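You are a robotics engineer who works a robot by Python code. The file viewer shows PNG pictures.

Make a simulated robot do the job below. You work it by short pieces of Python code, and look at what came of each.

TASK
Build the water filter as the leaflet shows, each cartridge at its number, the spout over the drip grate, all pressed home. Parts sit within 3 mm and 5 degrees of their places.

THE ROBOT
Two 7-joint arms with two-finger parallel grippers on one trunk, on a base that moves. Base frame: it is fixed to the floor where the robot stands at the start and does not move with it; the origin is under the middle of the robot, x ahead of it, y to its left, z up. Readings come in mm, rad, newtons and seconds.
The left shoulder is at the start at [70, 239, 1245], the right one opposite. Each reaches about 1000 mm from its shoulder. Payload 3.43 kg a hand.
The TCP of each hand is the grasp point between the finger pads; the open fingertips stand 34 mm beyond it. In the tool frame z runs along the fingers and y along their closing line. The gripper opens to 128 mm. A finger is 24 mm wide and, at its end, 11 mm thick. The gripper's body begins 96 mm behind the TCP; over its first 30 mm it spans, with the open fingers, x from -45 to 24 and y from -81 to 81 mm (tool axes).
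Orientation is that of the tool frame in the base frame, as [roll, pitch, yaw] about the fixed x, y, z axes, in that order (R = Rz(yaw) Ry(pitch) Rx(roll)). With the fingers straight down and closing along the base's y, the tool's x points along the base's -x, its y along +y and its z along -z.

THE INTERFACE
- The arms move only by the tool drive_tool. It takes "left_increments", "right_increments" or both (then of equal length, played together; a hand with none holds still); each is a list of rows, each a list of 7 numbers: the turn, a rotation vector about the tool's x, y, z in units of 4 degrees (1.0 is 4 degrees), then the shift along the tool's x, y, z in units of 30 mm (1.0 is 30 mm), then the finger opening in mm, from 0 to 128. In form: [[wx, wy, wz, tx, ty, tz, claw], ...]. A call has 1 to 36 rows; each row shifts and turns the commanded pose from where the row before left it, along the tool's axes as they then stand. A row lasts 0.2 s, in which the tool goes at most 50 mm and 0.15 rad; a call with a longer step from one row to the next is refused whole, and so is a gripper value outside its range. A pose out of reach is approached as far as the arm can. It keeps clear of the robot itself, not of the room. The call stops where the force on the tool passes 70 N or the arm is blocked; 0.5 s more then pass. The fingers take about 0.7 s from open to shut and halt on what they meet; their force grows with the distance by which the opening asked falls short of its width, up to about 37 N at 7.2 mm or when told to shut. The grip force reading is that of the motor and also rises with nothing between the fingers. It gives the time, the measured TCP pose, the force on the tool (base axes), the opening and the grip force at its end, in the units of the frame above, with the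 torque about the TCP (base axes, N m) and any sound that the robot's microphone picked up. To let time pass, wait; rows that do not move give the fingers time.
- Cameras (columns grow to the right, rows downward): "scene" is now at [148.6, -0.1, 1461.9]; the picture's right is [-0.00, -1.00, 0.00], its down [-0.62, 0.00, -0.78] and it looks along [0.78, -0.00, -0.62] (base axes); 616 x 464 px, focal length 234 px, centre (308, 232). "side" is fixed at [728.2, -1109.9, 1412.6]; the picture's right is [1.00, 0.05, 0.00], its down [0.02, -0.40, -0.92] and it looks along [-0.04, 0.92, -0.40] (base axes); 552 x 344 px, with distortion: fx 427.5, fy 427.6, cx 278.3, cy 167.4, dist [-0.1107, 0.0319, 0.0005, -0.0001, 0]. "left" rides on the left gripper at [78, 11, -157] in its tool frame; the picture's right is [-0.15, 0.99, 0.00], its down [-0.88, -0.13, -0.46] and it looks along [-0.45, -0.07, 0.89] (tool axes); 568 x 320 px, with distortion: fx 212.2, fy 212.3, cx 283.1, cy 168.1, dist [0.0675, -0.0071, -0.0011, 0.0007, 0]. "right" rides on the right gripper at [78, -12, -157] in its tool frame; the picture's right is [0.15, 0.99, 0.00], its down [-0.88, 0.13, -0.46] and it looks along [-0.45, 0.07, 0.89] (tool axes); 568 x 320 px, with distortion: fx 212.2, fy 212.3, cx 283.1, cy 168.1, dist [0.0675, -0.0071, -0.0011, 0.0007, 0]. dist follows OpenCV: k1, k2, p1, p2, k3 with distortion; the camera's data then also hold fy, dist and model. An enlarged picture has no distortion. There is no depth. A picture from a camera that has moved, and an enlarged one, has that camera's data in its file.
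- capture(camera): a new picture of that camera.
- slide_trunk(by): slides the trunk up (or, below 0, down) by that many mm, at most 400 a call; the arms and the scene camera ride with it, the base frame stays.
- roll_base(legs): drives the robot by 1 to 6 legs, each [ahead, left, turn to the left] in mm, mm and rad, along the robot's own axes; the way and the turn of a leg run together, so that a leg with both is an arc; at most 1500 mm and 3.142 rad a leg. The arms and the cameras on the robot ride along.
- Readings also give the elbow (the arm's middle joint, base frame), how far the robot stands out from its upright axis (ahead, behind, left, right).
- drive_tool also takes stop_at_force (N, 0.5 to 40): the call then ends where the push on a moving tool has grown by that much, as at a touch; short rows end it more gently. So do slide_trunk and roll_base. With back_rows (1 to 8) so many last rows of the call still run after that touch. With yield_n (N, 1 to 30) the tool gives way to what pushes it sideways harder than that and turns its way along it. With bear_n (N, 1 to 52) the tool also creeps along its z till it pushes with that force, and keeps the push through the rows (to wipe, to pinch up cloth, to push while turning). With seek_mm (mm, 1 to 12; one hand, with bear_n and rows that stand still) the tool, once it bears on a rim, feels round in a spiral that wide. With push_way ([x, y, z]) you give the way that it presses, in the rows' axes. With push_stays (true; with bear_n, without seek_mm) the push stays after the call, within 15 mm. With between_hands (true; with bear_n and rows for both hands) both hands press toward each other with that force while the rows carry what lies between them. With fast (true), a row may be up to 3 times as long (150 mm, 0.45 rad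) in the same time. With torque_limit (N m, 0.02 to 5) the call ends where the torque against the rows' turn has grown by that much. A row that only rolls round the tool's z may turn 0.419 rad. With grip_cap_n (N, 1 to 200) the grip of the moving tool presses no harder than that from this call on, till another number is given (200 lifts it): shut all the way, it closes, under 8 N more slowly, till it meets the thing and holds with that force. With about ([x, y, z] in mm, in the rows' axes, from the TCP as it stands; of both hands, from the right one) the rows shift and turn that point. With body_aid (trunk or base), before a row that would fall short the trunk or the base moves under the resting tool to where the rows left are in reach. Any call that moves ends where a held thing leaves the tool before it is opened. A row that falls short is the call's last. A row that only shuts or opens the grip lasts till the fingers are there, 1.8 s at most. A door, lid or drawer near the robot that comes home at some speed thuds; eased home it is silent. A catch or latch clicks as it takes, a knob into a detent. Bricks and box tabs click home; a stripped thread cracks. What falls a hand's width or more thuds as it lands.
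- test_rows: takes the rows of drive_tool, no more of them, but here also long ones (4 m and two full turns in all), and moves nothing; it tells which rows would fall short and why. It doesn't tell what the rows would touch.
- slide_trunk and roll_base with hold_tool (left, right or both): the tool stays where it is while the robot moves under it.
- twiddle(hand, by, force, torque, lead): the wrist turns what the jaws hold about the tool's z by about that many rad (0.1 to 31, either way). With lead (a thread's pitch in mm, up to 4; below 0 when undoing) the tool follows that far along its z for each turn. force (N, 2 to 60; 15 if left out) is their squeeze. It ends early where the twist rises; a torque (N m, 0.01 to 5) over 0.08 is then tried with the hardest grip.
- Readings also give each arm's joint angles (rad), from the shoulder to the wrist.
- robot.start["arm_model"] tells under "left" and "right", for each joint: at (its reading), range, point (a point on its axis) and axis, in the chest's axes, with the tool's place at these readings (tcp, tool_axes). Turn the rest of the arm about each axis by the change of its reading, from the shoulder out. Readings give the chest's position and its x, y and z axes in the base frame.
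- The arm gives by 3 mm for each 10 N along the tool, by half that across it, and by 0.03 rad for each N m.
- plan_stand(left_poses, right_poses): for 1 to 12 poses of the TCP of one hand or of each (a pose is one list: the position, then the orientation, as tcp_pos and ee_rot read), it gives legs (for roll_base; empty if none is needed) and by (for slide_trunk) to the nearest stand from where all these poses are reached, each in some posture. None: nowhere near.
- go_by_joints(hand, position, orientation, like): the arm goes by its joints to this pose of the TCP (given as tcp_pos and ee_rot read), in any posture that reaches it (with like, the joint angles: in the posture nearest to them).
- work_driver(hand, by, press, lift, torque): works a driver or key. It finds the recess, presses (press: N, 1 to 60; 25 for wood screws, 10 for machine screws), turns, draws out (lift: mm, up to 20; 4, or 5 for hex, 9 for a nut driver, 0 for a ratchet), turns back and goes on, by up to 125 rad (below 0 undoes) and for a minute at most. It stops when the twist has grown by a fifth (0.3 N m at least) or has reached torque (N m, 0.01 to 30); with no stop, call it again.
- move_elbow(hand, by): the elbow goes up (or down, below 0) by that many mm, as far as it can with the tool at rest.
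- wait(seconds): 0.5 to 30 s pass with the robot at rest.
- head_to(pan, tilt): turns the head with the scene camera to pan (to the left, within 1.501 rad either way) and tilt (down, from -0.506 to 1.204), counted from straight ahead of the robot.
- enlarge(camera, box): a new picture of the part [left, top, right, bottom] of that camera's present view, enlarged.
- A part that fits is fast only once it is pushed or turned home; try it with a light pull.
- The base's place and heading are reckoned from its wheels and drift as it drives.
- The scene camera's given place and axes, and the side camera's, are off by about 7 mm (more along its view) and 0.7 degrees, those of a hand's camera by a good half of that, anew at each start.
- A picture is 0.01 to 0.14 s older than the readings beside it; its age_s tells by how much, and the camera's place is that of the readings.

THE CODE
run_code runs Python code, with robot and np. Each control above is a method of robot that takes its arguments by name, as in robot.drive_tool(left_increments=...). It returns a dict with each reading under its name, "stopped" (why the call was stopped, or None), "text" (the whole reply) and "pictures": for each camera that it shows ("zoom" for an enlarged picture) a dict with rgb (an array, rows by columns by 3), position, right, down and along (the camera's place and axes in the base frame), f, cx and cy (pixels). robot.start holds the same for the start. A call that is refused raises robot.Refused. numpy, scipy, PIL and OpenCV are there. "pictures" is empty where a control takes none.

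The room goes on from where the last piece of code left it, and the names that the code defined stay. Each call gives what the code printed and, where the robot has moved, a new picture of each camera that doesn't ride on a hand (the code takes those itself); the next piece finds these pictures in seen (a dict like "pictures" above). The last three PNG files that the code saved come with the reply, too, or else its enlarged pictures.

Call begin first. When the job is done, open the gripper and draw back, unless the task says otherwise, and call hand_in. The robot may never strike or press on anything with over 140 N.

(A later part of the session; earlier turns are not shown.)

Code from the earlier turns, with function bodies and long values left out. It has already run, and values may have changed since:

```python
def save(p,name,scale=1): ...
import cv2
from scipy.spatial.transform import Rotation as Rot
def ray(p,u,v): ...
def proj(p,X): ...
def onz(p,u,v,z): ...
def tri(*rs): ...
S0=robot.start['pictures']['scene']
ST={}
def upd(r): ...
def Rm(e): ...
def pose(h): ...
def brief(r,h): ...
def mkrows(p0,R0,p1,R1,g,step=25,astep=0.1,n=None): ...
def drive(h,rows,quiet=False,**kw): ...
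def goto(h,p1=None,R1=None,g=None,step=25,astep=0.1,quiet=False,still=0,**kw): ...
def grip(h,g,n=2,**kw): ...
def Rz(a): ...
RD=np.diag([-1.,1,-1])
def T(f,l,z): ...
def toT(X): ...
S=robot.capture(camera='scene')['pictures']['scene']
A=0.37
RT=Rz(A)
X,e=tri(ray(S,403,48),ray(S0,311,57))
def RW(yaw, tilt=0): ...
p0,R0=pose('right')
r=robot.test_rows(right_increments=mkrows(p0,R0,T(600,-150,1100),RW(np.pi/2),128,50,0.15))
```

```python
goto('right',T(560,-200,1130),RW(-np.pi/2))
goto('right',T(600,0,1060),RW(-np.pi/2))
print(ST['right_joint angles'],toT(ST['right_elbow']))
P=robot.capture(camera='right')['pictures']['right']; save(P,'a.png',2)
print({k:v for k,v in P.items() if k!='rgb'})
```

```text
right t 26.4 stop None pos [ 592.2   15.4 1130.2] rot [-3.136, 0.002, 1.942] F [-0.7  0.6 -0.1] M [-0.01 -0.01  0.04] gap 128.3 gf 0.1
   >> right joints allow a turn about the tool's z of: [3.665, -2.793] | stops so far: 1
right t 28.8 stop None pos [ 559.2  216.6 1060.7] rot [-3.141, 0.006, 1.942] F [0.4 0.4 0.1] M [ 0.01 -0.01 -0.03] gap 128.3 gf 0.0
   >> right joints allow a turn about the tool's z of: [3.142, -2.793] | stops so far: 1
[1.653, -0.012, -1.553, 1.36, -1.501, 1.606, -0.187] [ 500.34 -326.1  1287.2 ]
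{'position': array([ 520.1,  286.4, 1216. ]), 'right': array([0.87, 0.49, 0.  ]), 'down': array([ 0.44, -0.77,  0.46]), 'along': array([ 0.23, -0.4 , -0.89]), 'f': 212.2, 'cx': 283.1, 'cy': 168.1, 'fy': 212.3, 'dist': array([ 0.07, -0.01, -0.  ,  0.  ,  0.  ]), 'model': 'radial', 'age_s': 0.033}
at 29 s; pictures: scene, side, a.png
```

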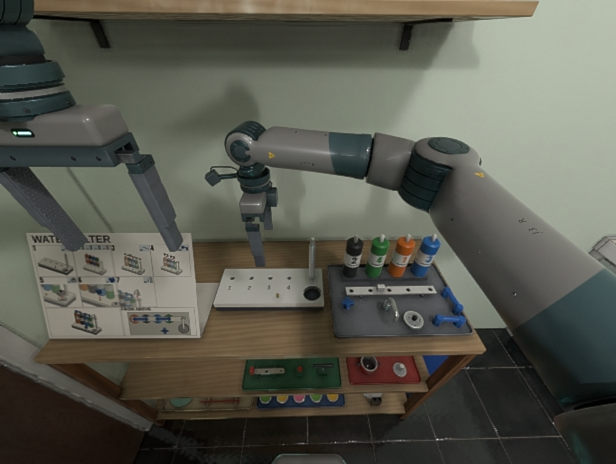

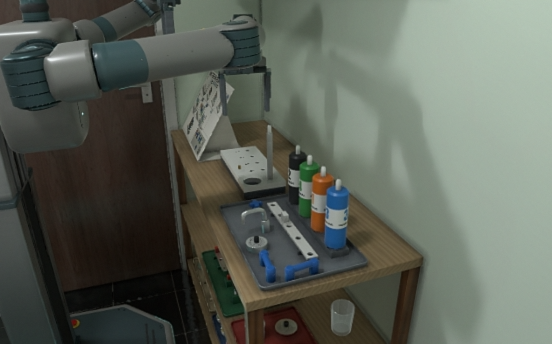

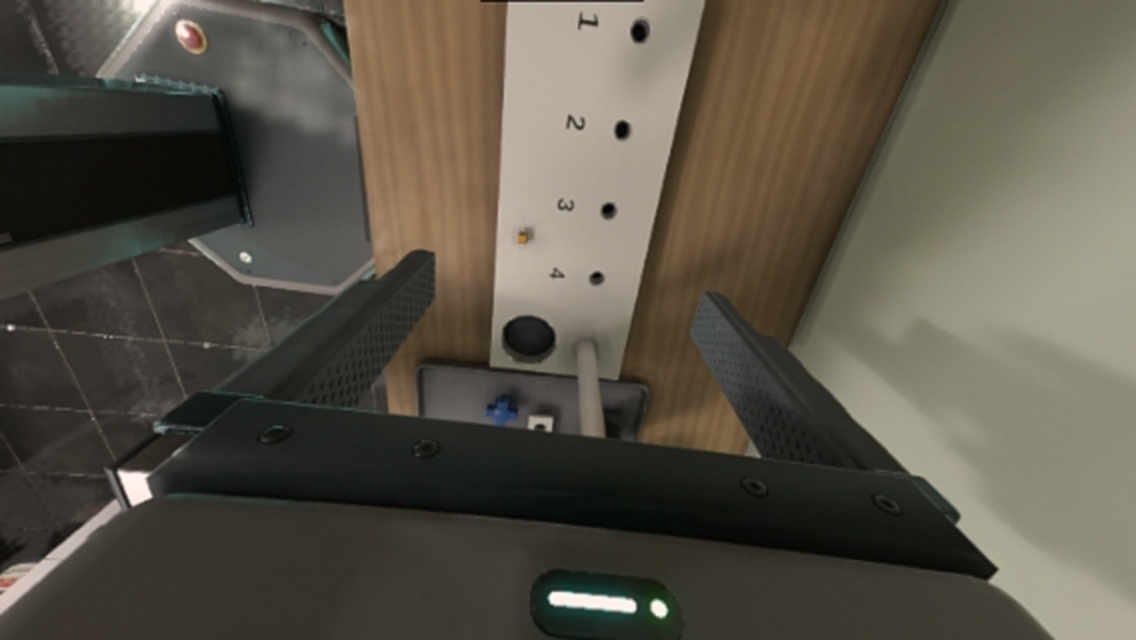

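```python
def zoomat(cam,P,X,hw=47):
    u,v=proj(P,X); H,W=P['rgb'].shape[:2]; hh=hw*H/W
    u=np.clip(u,hw,W-hw); v=np.clip(v,hh,H-hh)
    return robot.enlarge(camera=cam,box=[int(round(u-hw)),int(round(v-hh)),int(round(u+hw)),int(round(v+hh))])['pictures']['zoom']
for u,v in[(640,31),(622,130),(609,210),(597,278),(588,21),(575,123),(566,205),(557,273),(523,236),(529,339),(586,348)]: print(toT(onz(P,u/2,v/2,835)))
Z=zoomat('right',P,onz(P,305,62,835)); save(Z,'a.png',2)
print({k:v for k,v in Z.items() if k!='rgb'})
Z=zoomat('right',P,onz(P,282,122,835)); save(Z,'b.png',2)
Z=zoomat('right',P,onz(P,278,170,835)); save(Z,'c.png',2)
```

```text
[634.12 136.23 835.  ]
[634.77  73.7  835.  ]
[636.68  12.09 835.  ]
[637.65 -50.34 835.  ]
[596.13 136.49 835.  ]
[596.93  73.15 835.  ]
[599.02  10.81 835.  ]
[599.7  -50.98 835.  ]
[564.82 -21.31 835.  ]
[ 581.21 -124.26  835.  ]
[ 640.1  -126.06  835.  ]
{'position': array([ 520.1,  286.4, 1216. ]), 'right': array([0.87, 0.49, 0.  ]), 'down': array([ 0.44, -0.77,  0.46]), 'along': array([ 0.23, -0.4 , -0.89]), 'f': 1302.3, 'cx': 152.4, 'cy': 795.6, 'age_s': 0.033}
at 29 s; pictures: a.png, b.png, c.png
```

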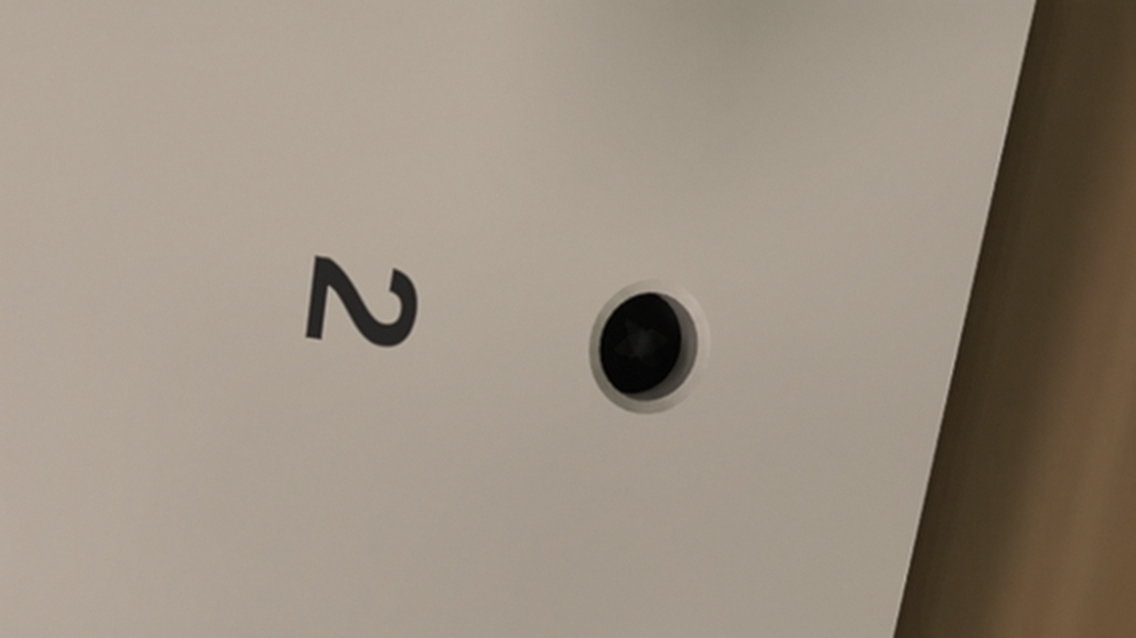

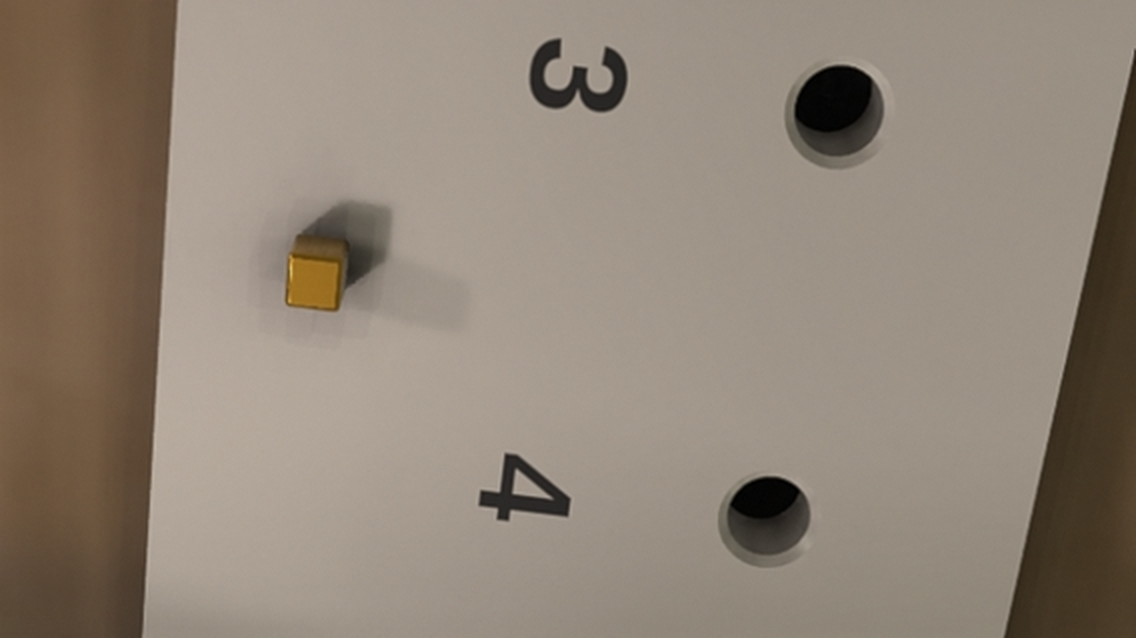

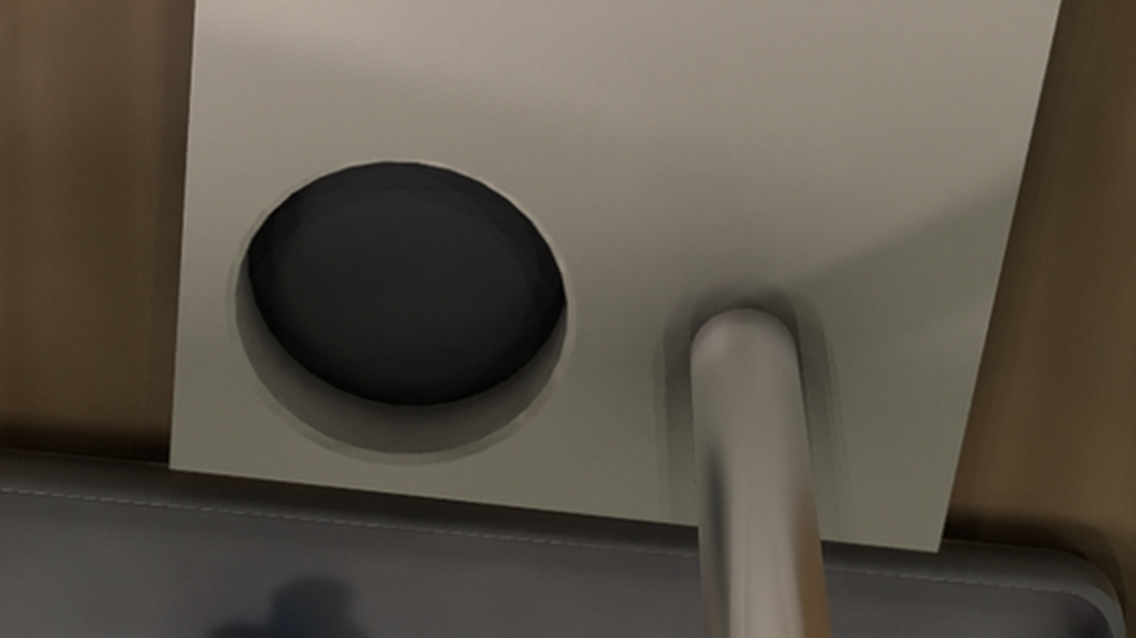

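```python
from scipy import ndimage as ndi
from scipy.optimize import least_squares
goto('left',T(340,200,1260),quiet=True)
DIG=[T(596.1,136.5,835),T(597,73.2,835),T(599,10.8,835),T(599.7,-51,835)]
def ortho(Z,C,half,res=0.2,z=None):
    # table-frame top view: up = forward, right = -left
    n=int(2*half/res); g=(np.arange(n)-(n-1)/2)*res
    c=toT(C); ff,ll=np.meshgrid(c[0]-g,c[1]-g,indexing='ij')
    X=np.stack([ff.ravel(),ll.ravel(),np.full(ff.size,c[2])],1)@RT.T
    d=X-Z['position']; cc=np.stack([d@Z['right'],d@Z['down'],d@Z['along']],1)
    if Z.get('dist') is not None: uv=proj(Z,X)
    else: uv=np.stack([Z['cx']+Z['f']*cc[:,0]/cc[:,2],Z['cy']+Z.get('fy',Z['f'])*cc[:,1]/cc[:,2]],1)
    uv=uv.reshape(n,n,2).astype(np.float32)
    im=cv2.remap(np.asarray(Z['rgb']).astype(np.uint8),uv[...,0],uv[...,1],cv2.INTER_CUBIC)
    return im,(lambda i,j:T(c[0]-(i-(n-1)/2)*res,c[1]-(j-(n-1)/2)*res,c[2]))
def digit(Z,C):
    im,f=ortho(Z,C,22,0.2); g=im.astype(float).mean(2); bg=np.median(g)
    m=g<0.62*bg; lab,n=ndi.label(m); best=None
    for k in range(1,n+1):
        ii,jj=np.nonzero(lab==k); a=len(ii)*0.04
        if 30<a<130 and ii.min()>0 and jj.min()>0 and ii.max()<g.shape[0]-1 and jj.max()<g.shape[1]-1:
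            d=np.hypot(ii.mean()-110,jj.mean()-110)
            if best is None or d<best[0]: best=(d,ii.mean(),jj.mean(),a)
    if best is None: return None
    return f(best[1],best[2]),best[3]
OBS=[]
def observe(cam='right'):
    P=robot.capture(camera=cam)['pictures'][cam]; out=[]
    for k,C in enumerate(DIG):
        u,v=proj(P,C)
        if not(10<u<P['rgb'].shape[1]-10 and 10<v<P['rgb'].shape[0]-10): continue
        Z=zoomat(cam,P,C); d=digit(Z,C)
        if d is None: continue
        dd=d[0]-Z['position']; Rc=np.stack([Z['right'],Z['down'],Z['along']],1); c=np.linalg.solve(Rc,dd)
        OBS.append(dict(cam=cam,k=k,pos=np.array(Z['position']),Rc=Rc,xy=c[:2]/c[2],area=d[1])); out.append((k,toT(d[0])[:2].round(1).tolist(),round(d[1])))
    print(out)
    return P
observe()
for f,l,z,yaw,tilt in [(600,40,960,-90,0),(620,60,1080,-90,-0.3),(620,20,1080,-135,0),(660,30,1060,-180,0),(620,30,960,-180,0.0),(620,30,1060,-45,0),(620,30,1060,0,0),(620,30,960,0,0),(600,30,1060,0,-0.35),(600,-20,1080,45,0)]:
    r=goto('right',T(f,l,z),RW(np.radians(yaw),tilt),quiet=True)
    if r['stopped']: break
    upd(robot.wait(seconds=0.5)); print(toT(pose('right')[0]),toT(ST['right_elbow']))
    P=observe()
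save(P,'a.png',2)
```

```text
[(0, [595.8, 136.1], 58), (1, [597.2, 73.4], 68), (2, [598.7, 10.4], 67), (3, [599.7, -52.1], 68)]
[601.43  40.45 960.4 ] [ 496.86 -287.21 1224.  ]
[(0, [597.1, 135.2], 60), (1, [598.4, 72.2], 69), (2, [599.8, 9.0], 68), (3, [600.7, -53.7], 68)]
[ 620.64   60.67 1079.1 ] [ 455.75 -175.59 1288.8 ]
[(1, [596.8, 70.7], 69), (2, [598.3, 7.6], 68), (3, [599.2, -55.1], 67)]
[ 620.62   18.31 1081.2 ] [ 497.34 -298.98 1295.6 ]
[(0, [598.0, 134.3], 57), (1, [599.6, 71.5], 67), (2, [601.1, 8.5], 66), (3, [602.3, -54.2], 68)]
[ 659.38   30.85 1059.7 ] [ 492.03 -266.78 1284.9 ]
[(0, [597.6, 133.5], 56), (1, [599.2, 70.7], 67), (2, [600.5, 7.6], 66), (3, [601.6, -55.1], 69)]
[620.35  29.79 960.8 ] [ 493.06 -288.74 1224.7 ]
[(1, [598.6, 71.0], 68), (2, [600.0, 7.8], 67), (3, [601.0, -55.1], 69)]
[ 620.95   29.66 1059.3 ] [ 496.49 -289.   1281.4 ]
[(0, [595.8, 136.1], 57), (1, [597.4, 73.4], 68), (2, [598.8, 10.4], 67), (3, [599.9, -52.1], 68)]
[ 618.61   31.11 1059.1 ] [ 495.98 -286.44 1279.8 ]
[(0, [596.2, 134.2], 58), (1, [597.5, 71.6], 68), (2, [598.8, 8.4], 67), (3, [599.7, -54.3], 69)]
[620.    29.71 961.1 ] [ 498.31 -290.67 1222.1 ]
[(0, [595.5, 135.3], 59), (1, [596.8, 72.2], 70), (2, [598.3, 8.7], 70), (3, [599.3, -54.5], 71)]
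[ 600.8    29.43 1060.3 ] [ 500.84 -311.81 1301.5 ]
[(0, [598.1, 135.3], 57), (1, [599.6, 72.6], 68), (2, [601.0, 9.5], 69), (3, [602.0, -53.3], 70)]
[ 600.15  -20.08 1079.7 ] [ 499.85 -346.72 1296.4 ]
[(0, [594.9, 132.9], 55), (1, [596.4, 70.7], 67), (2, [597.8, 7.7], 67), (3, [599.0, -54.9], 68)]
at 57 s; pictures: scene, side, a.png
```

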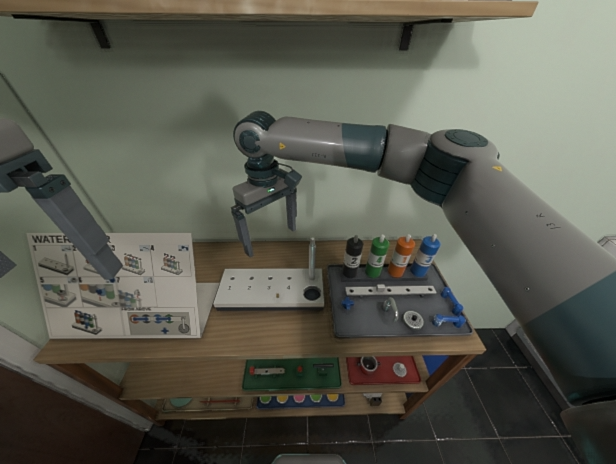

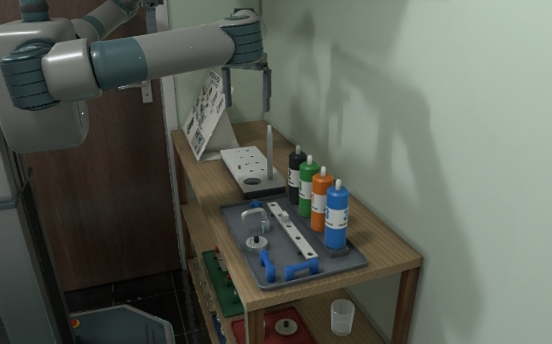

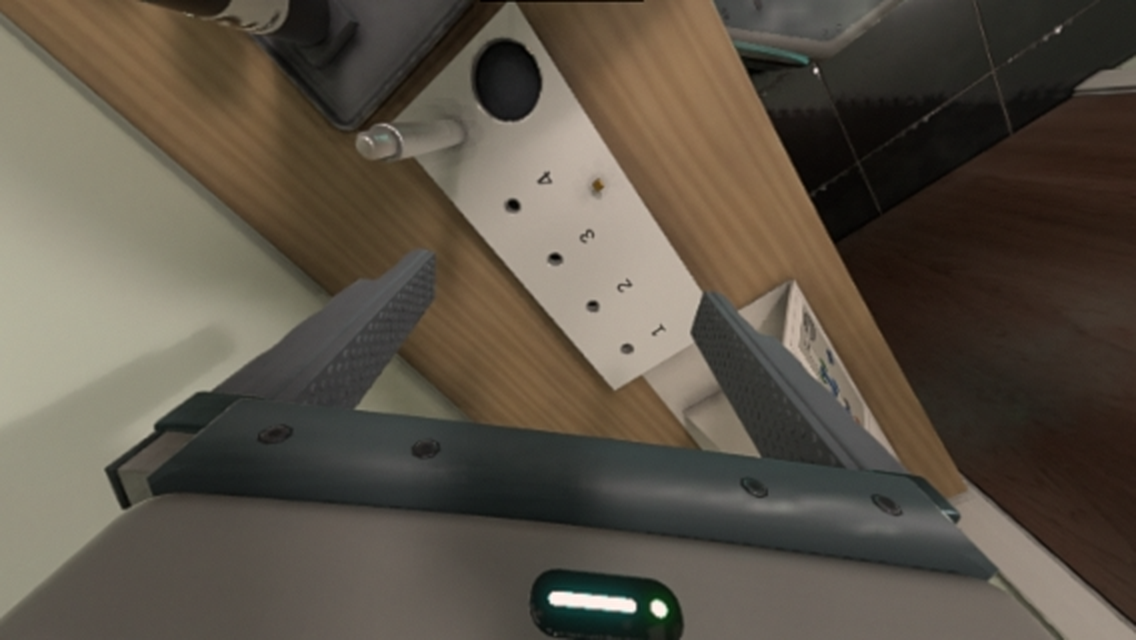

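```python
def fit(obs):
    def res(x):
        dR=Rot.from_rotvec(x[:3]).as_matrix(); out=[]
        for o in obs:
            Rc=o['Rc']@dR; pos=o['pos']+o['Rc']@x[3:6]
            c=np.linalg.solve(Rc,x[6+3*o['k']:9+3*o['k']]-pos)
            out+=list((c[:2]/c[2]-o['xy'])*c[2])
        return np.r_[out,x[:3]/0.007*0.5,x[3:6]/4*0.5]
    s=least_squares(res,np.r_[np.zeros(6),np.ravel(DIG)])
    return s
s=fit(OBS); print(np.degrees(s.x[:3]),s.x[3:6]); print([toT(x) for x in s.x[6:].reshape(4,3)]); print(s.fun[:-6].reshape(-1,2).T, s.fun[:-6].std())
print(np.sqrt(np.diag(np.linalg.inv(s.jac.T@s.jac)))*0.5)
```

```text
[-0.29 -0.17  0.29] [ 0.    2.79 -6.63]
[array([597.07, 134.2 , 843.46]), array([598.08,  71.64, 843.36]), array([599.13,   8.66, 843.45]), array([599.79, -53.95, 843.55])]
[[ 0.93  0.83  0.79  0.8  -0.02  0.09  0.09  0.18  1.06  1.04  1.19 -0.79 -0.95 -0.92 -1.01 -0.09 -0.22 -0.24 -0.27 -0.11 -0.16 -0.25 -0.42 -0.61 -0.73 -0.93
   0.81  0.6   0.56  0.43 -0.39 -0.05  0.26  0.62 -0.76 -0.75 -0.85 -0.94  0.35  0.3   0.22  0.28]
 [ 0.49  0.49  0.65  0.75 -0.05 -0.25 -0.3  -0.28  0.37  0.24  0.16 -0.3  -0.22 -0.09  0.01 -0.15  0.03 -0.03  0.06  0.05  0.05  0.01  0.33  0.17  0.24  0.34
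  -0.95 -0.96 -0.85 -0.71  0.21  0.25  0.28  0.34 -0.19 -0.34 -0.28 -0.21  0.42  0.12  0.13 -0.01]] 0.5297311131750769
[0.   0.   0.   0.61 0.6  0.9  0.34 0.43 1.11 0.22 0.23 0.97 0.18 0.19 0.97 0.25 0.33 0.96]
at 57 s; pictures: none, as the robot has not moved
```

```python
CAL={'right':s.x[:6].copy()}
DIG=list(s.x[6:].reshape(4,3)); ZB=843.5
def cal(Z,cam):
    Z=dict(Z)
    if cam in CAL:
        x=CAL[cam]; Rc=np.stack([Z['right'],Z['down'],Z['along']],1)
        Z['position']=np.array(Z['position'])+Rc@x[3:6]; Rc=Rc@Rot.from_rotvec(x[:3]).as_matrix()
        Z['right'],Z['down'],Z['along']=Rc.T
    return Z
def cap(cam): return cal(robot.capture(camera=cam)['pictures'][cam],cam)
def zm(cam,P,X,hw=47): return cal(zoomat(cam,P,X,hw),cam)
def grid(ims,name,cols=2,scale=1):
    ims=[np.asarray(i['rgb'] if isinstance(i,dict) else i).astype(np.uint8) for i in ims]
    h=max(i.shape[0] for i in ims); w=max(i.shape[1] for i in ims); rows=(len(ims)+cols-1)//cols
    o=np.zeros((rows*h,cols*w,3),np.uint8)
    for k,i in enumerate(ims): o[k//cols*h:k//cols*h+i.shape[0],k%cols*w:k%cols*w+i.shape[1]]=i
    save({'rgb':o},name,scale)
def topview(Z,C,half,res,step=5):
    im,f=ortho(Z,C,half,res); im=im.copy(); n=im.shape[0]; c=(n-1)/2
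    for k in range(-int(half//step),int(half//step)+1):
        q=int(round(c+k*step/res)); L=10 if k%2==0 else 5
        if 0<=q<n:
            im[q,:L]=im[q,-L:]=im[:L,q]=im[-L:,q]=(255,255,0)
    q=int(round(c)); im[q,q-6:q+7]=(255,0,0); im[q-6:q+7,q]=(255,0,0)
    return im
V={}
def snap(name,pts,cam='right',hw=47):
    upd(robot.wait(seconds=0.5)); P=cap(cam); V[name]=dict(P=P,pose=pose(cam) if cam in('left','right') else None)
    for k,X in pts.items():
        u,v=proj(P,X); H,W=P['rgb'].shape[:2]
        if 0<u<W and 0<v<H: V[name][k]=zm(cam,P,X,hw)
    return P
HOLE=[T(635.3,134.8,ZB),T(636.3,72.2,ZB),T(637.3,9.6,ZB),T(638.3,-53,ZB)]
basepts={**{f'h{i}':HOLE[i] for i in range(4)},'post':T(640,-128,1015),'well':T(582,-126,ZB),'stem':T(566,-21,ZB+10)}
snap('b1',basepts)
goto('right',T(635,-10,1090),RW(-np.pi/2),quiet=True)
snap('b2',basepts)
grid([topview(V[n][f'h{i}'],HOLE[i],14,0.1) for n in('b1','b2') for i in range(4)],'a.png',4)
CART=[T(672,-262,996),T(675,-342,996),T(678,-422,996),T(681,-502,996)]
goto('right',T(640,-330,1100),RW(-np.pi/2))
P=snap('c1',{f'c{i}':CART[i] for i in range(4)}); save(P,'b.png',2)
grid([V['c1'][f'c{i}'] for i in range(4) if f'c{i}' in V['c1']],'c.png')
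```

```text
right t 67.0 stop None pos [ 716.2  -77.1 1100.1] rot [-3.137, -0.002, 1.938] F [-0.2 -0.5  0.1] M [ 0.02 -0.01 -0.01] gap 128.3 gf 0.0
   >> right joints allow a turn about the tool's z of: [3.665, -2.443] | stops so far: 1
at 68 s; pictures: scene, side, a.png, b.png, c.png
```

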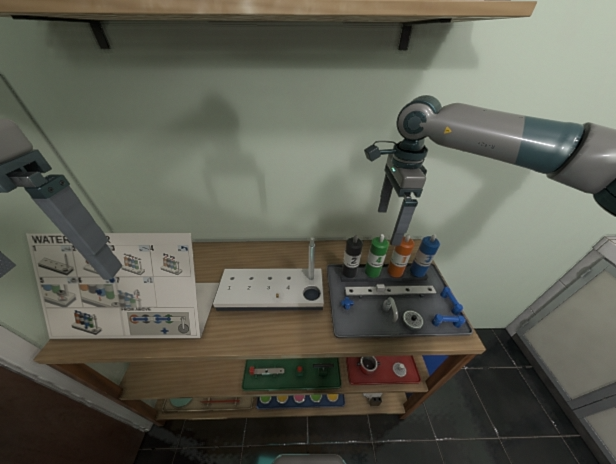

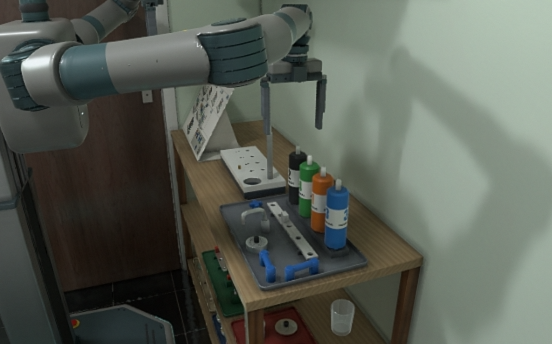

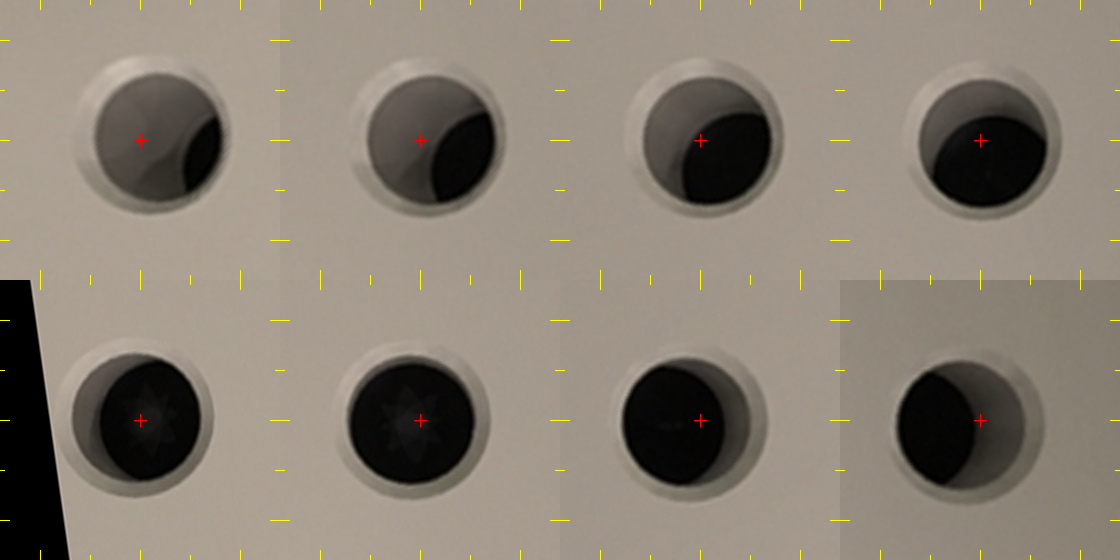

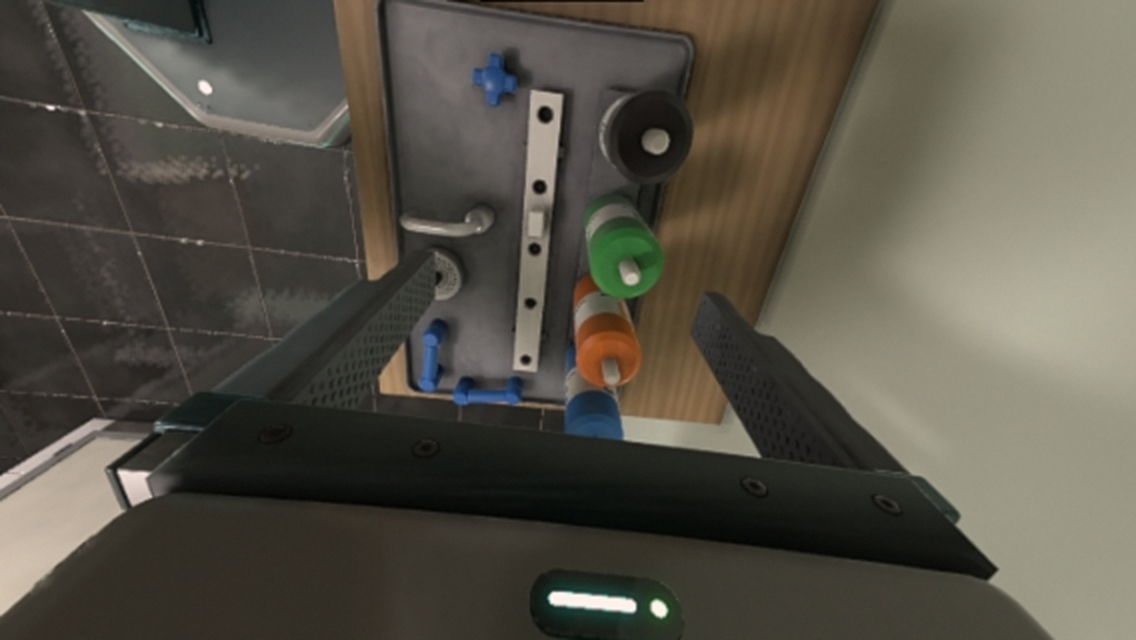

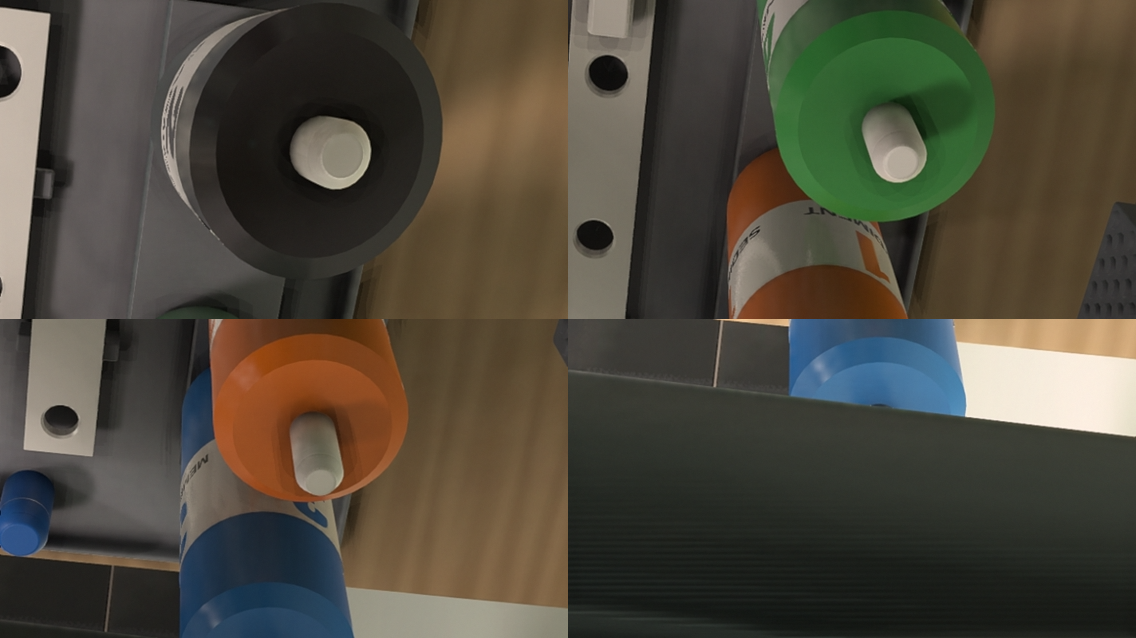

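```python
HOLE=[T(635.6,134.6,ZB),T(636.4,72.4,ZB),T(637.3,10.2,ZB),T(638.1,-52,ZB)]
cp={f'c{i}':CART[i] for i in range(4)}
goto('right',T(670,-470,1100),RW(-np.pi/2),quiet=True); snap('c2',cp)
goto('right',T(620,-385,1100),RW(0),quiet=True); P=snap('c3',cp); save(P,'b.png',2)
ims=[]
for n in('c1','c2','c3'):
    for i in range(4):
        ims.append(topview(V[n][f'c{i}'],CART[i],28,0.2) if f'c{i}' in V[n] else np.zeros((280,280,3)))
    print(n,toT(V[n]['P']['position']))
grid(ims,'a.png',4)
```

```text
c1 [ 630.72 -252.58 1262.67]
c2 [ 660.13 -390.38 1263.37]
c3 [ 541.81 -395.04 1263.47]
at 75 s; pictures: scene, side, b.png, a.png
```

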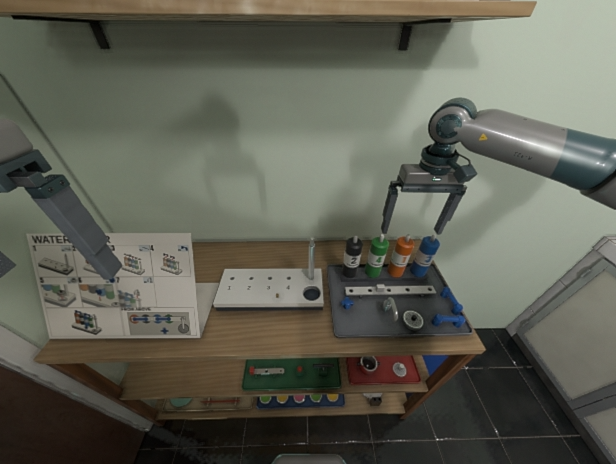

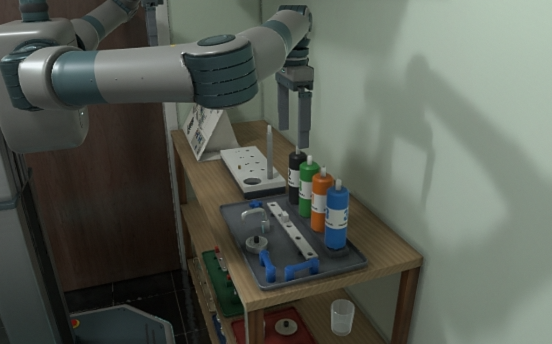

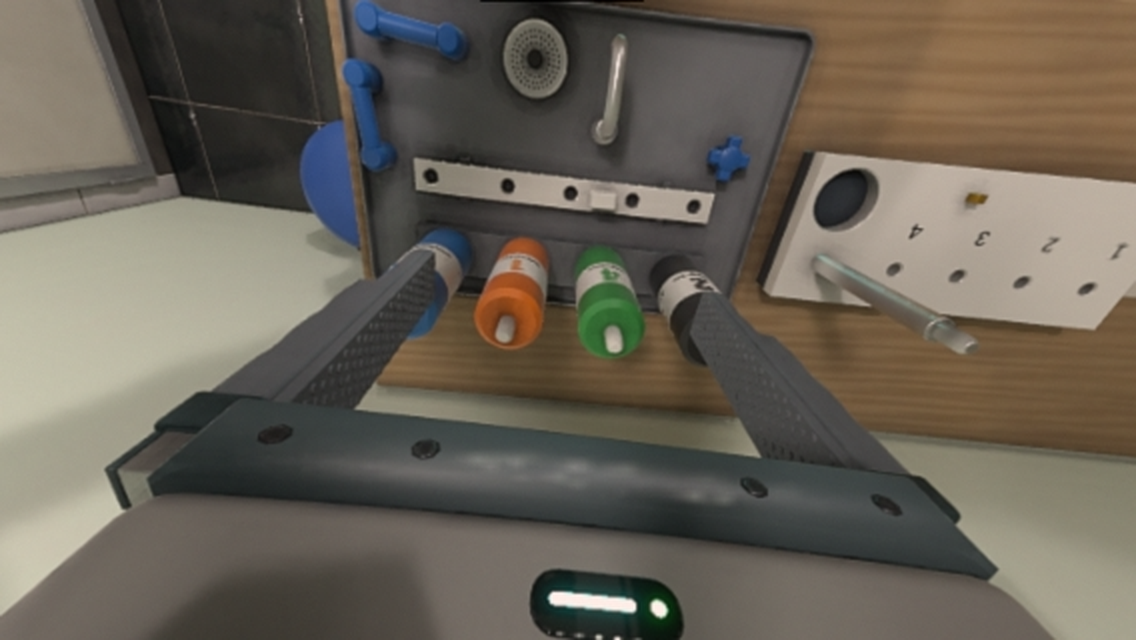

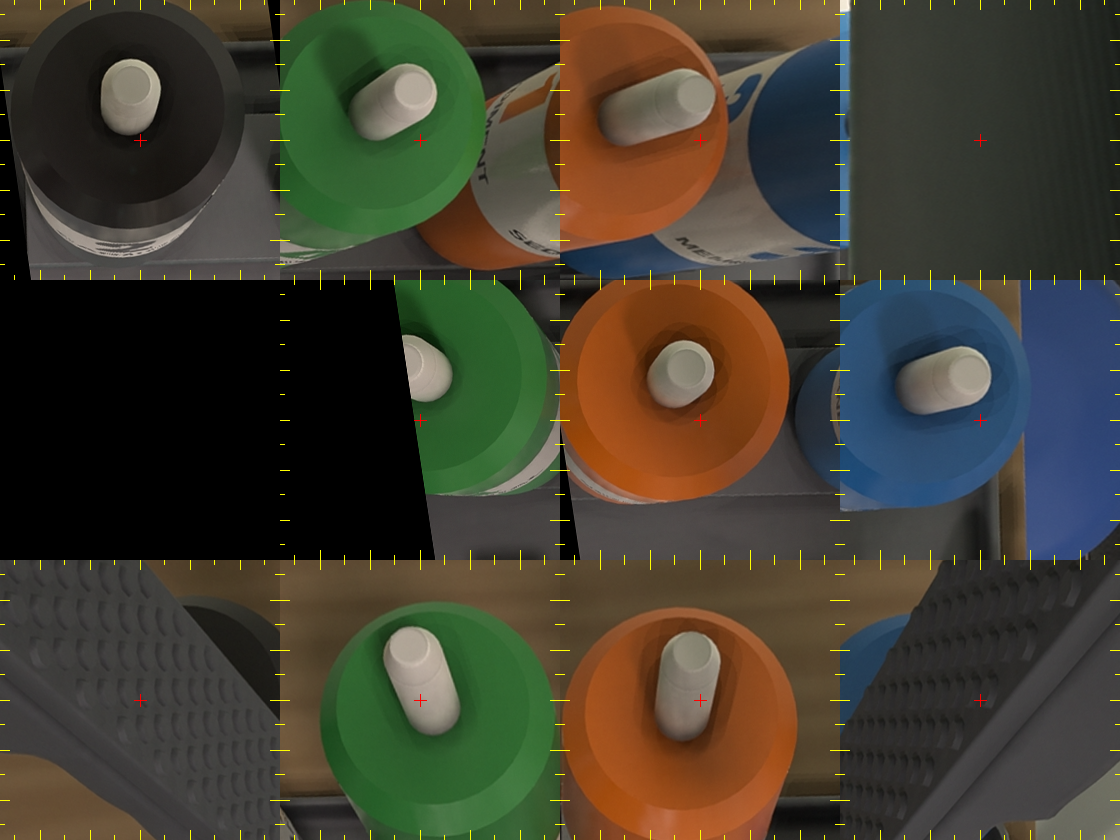

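```python
def tvray(Z,C,j,i,n=280,res=0.2):
    c=toT(C); X=T(c[0]-(i-(n-1)/2)*res,c[1]-(j-(n-1)/2)*res,c[2]); d=X-Z['position']; return Z['position'],d/np.linalg.norm(d)
def tv(n,i,j_,i_): return tvray(V[n][f'c{i}'],CART[i],j_,i_)
for nm,rs in dict(green=[tv('c1',1,133,87),tv('c3',1,129,87)],orange=[tv('c1',2,135,93),tv('c2',2,126,88),tv('c3',2,132,93)],
   greentop=[tv('c1',1,97,111),tv('c3',1,153,148)],orangetop=[tv('c1',2,68,117),tv('c2',2,118,98),tv('c3',2,121,153)]).items():
    X,e=tri(*rs); print(nm,toT(X),e)
def atz(r,z): o,d=r; return toT(o+d*(z-o[2])/d[2])
print(atz(tv('c1',0,132,81),998),atz(tv('c2',3,127,93),998))
# side camera zoom for the profile
D=cap('side'); Z1=zm('side',D,T(690,-500,940),70); Z2=zm('side',D,T(690,-500,850),70)
S=cap('scene'); Z3=zm('scene',S,T(660,-340,880),55)
grid([Z1,Z2,Z3],'a.png')
```

```text
green [ 685.1  -340.21  997.11] [0.2 0.2]
orange [ 687.44 -420.06  996.74] [0.6  1.14 0.62]
greentop [ 684.88 -340.42  972.82] [0.19 0.19]
orangetop [ 687.49 -420.46  972.91] [0.8  1.15 0.61]
[ 683.3  -260.44  998.  ] [ 690.07 -498.68  998.  ]
at 75 s; pictures: a.png
```

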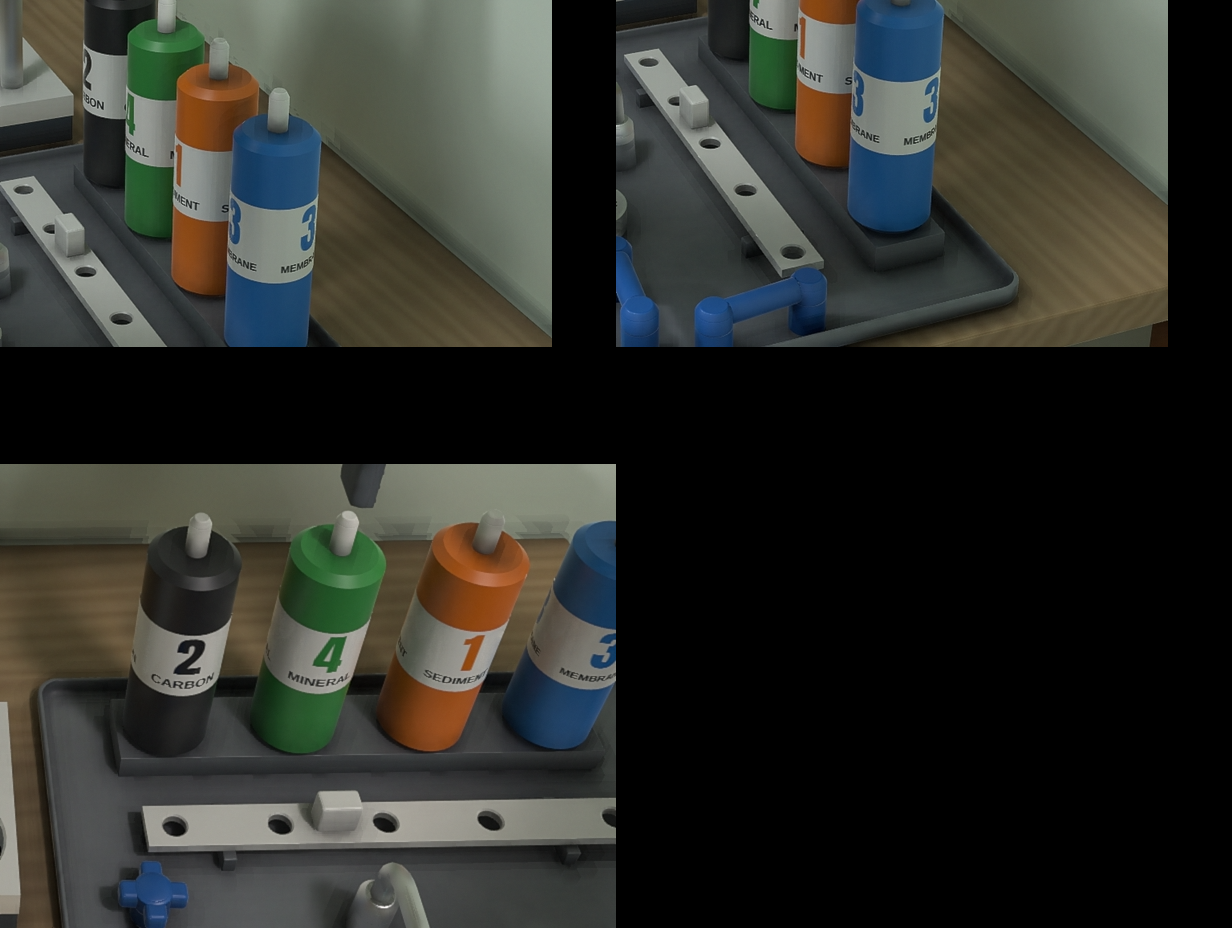

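```python
CP={'black':(683.3,-260.5),'green':(685.1,-340.2),'orange':(687.5,-420.0),'blue':(690,-499.6)}
RC=RW(-np.pi/2+0.013)
def fine(h,p,R,tol=0.6,atol=0.004,n=3,**kw):
    r=goto(h,p,R,quiet=True,still=1,**kw)
    for i in range(n):
        if r['stopped']: break
        q,Q=pose(h)
        if np.linalg.norm(q-p)<tol and Rot.from_matrix(Q.T@R).magnitude()<atol: break
        r=goto(h,p,R,quiet=True,still=1,**kw)
    q,Q=pose(h); print('at',toT(q),'err',toT(q-p),'ang',RT.T@Rot.from_matrix(Q@R.T).as_rotvec()*1000,'F',toT(ST[h+'_ft_force']),'gap',ST[h+'_finger_gap'],r['stopped'])
    return r
f,l=CP['green']
fine('right',T(f,l,1055),RC,g=90)
goto('right',T(f,l,945),RC,step=12,stop_at_force=8,quiet=True)
fine('right',T(f,l,935),RC)
P=cap('right'); save(P,'a.png',2)
```

```text
at [ 683.68 -339.83 1054.9 ] err [-1.42  0.37 -0.1 ] ang [-2.06  4.57  0.2 ] F [-0.68 -0.38  0.7 ] gap 90.3 None
at [ 685.64 -339.19  934.8 ] err [ 0.54  1.01 -0.2 ] ang [ 3.06 -4.55  0.2 ] F [-0.39  0.37  0.4 ] gap 90.3 None
at 87 s; pictures: scene, side, a.png
```

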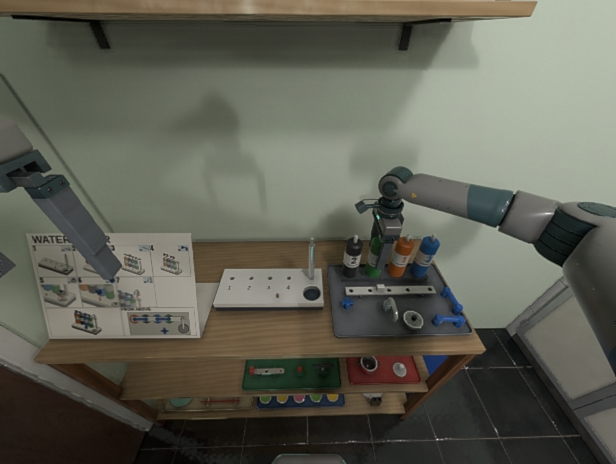

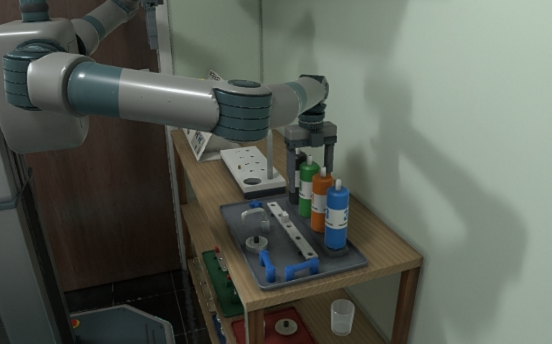

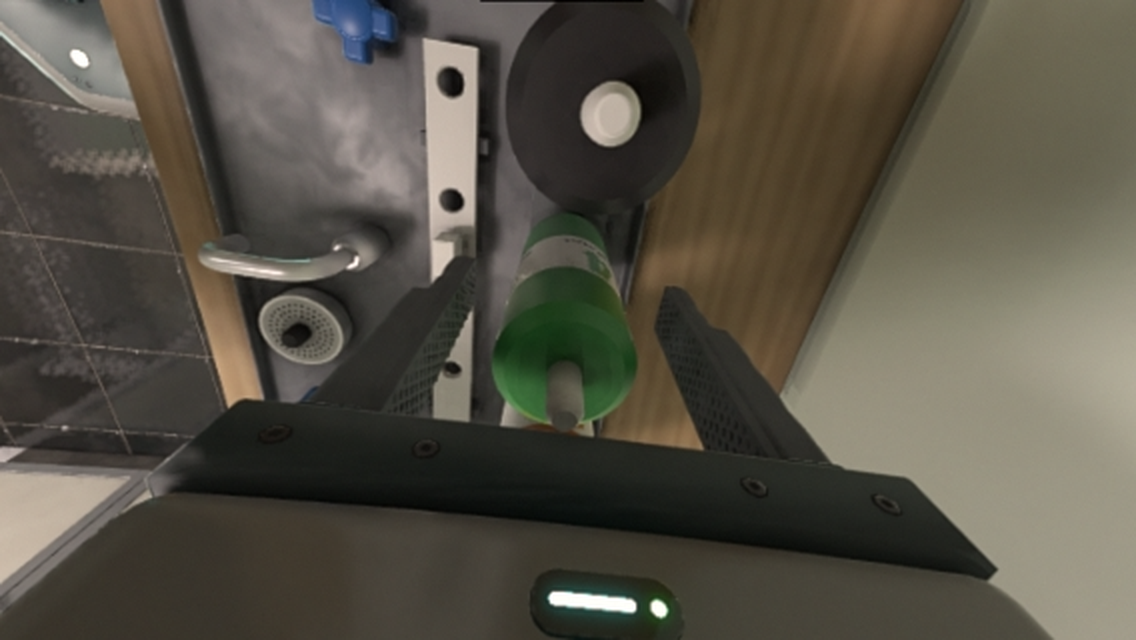

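```python
def shift(h,d,step=25,quiet=False,still=0,**kw):
    p,R=pose(h); return goto(h,p+RT@np.array(d,float),R,step=step,quiet=quiet,still=still,**kw)
def state(h):
    q,Q=pose(h); print(h,'at',toT(q),'tilt',(RT.T@Q[:,2]*1000)[:2],'yaw',round(np.degrees(np.arctan2(*(-(RT.T@Q[:,0]))[[1,0]])),2),'F',toT(ST[h+'_ft_force']),'M',toT(ST[h+'_moment']),'gap',ST[h+'_finger_gap'],ST[h+'_grasp_force'])
def intool(h,X): p,R=pose(h); return R.T@(np.array(X)-p)
grip('right',0,n=3,grip_cap_n=200); state('right')
G0=pose('right')
r=shift('right',[0,0,25],step=5,stop_at_force=20,still=2); state('right')
```

```text
right t 89.1 stop None pos [761.7 -68.3 934.9] rot [-3.14, -0.002, 1.955] F [-0.7  0.2 -0.4] M [-0.05  0.04 -0.01] gap 51.4 gf 36.5
   >> right joints allow a turn about the tool's z of: [3.665, -2.269] | stops so far: 1
right at [ 685.46 -339.12  934.9 ] tilt [-1.62  1.98] yaw -89.19 F [-0.58  0.44 -0.4 ] M [-0.03  0.06 -0.01] gap 51.4 36.5
right t 91.2 stop None pos [761.8 -69.8 961.7] rot [-3.14, -0.002, 1.955] F [ 0.  -0.5 -2.5] M [ 0.02 -0.01  0.02] gap 51.4 gf 36.0
   >> right joints allow a turn about the tool's z of: [3.665, -2.269] | stops so far: 1
right at [ 685.01 -340.56  961.7 ] tilt [-1.62  1.98] yaw -89.19 F [-0.18 -0.47 -2.5 ] M [ 0.02 -0.02  0.02] gap 51.4 36.0
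at 91 s; pictures: scene, side
```

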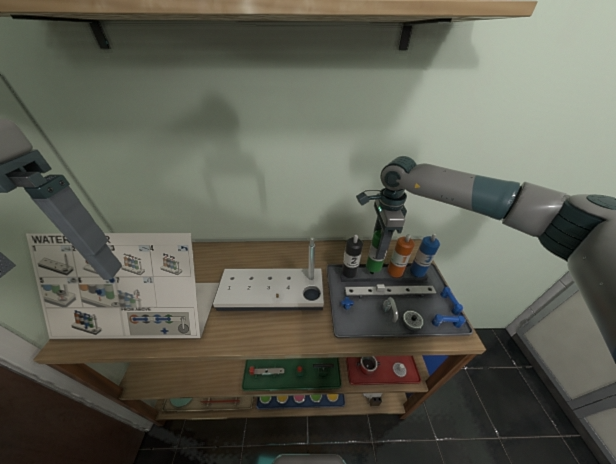

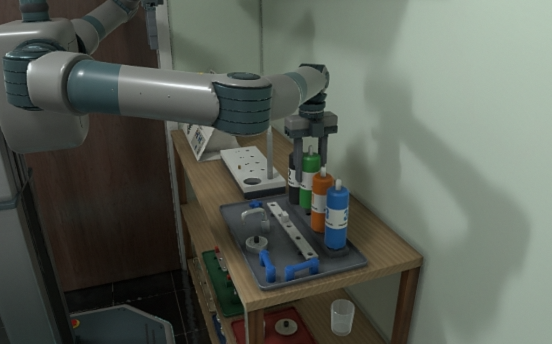

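```python
def path(h,pts,R,step=20):
    for p in pts:
        r=goto(h,T(*p),R,step=step,quiet=True)
        if r['stopped']: raise Exception('stopped')
def fine(h,p,R,tol=0.6,n=3,**kw):
    r=goto(h,p,R,quiet=True,still=1,**kw)
    for i in range(n):
        q,Q=pose(h)
        if r['stopped'] or np.linalg.norm(q-p)<tol: break
        r=goto(h,q+(p-q)*0.7,Q,quiet=True,still=1,**kw)
    state(h)
    return r
hf,hl,_=toT(HOLE[3])
path('right',[(685,-340,1030),(560,-340,1030),(560,hl,1030),(hf,hl,1020)],RC)
fine('right',T(hf,hl,990),RC,step=10)
S=cap('scene'); D=cap('side'); P=cap('right')
Z1=zm('scene',S,HOLE[3]+[0,0,15],51); Z2=zm('side',D,HOLE[3]+[0,0,15],46); Z3=zm('right',P,HOLE[3],60)
grid([Z1,Z2,P,Z3],'a.png')
```

```text
right at [637.79 -51.63 990.  ] tilt [-4.52 -5.07] yaw -89.13 F [-0.54  0.53 -2.1 ] M [-0.02 -0.02  0.  ] gap 51.4 36.1
at 101 s; pictures: scene, side, a.png
```

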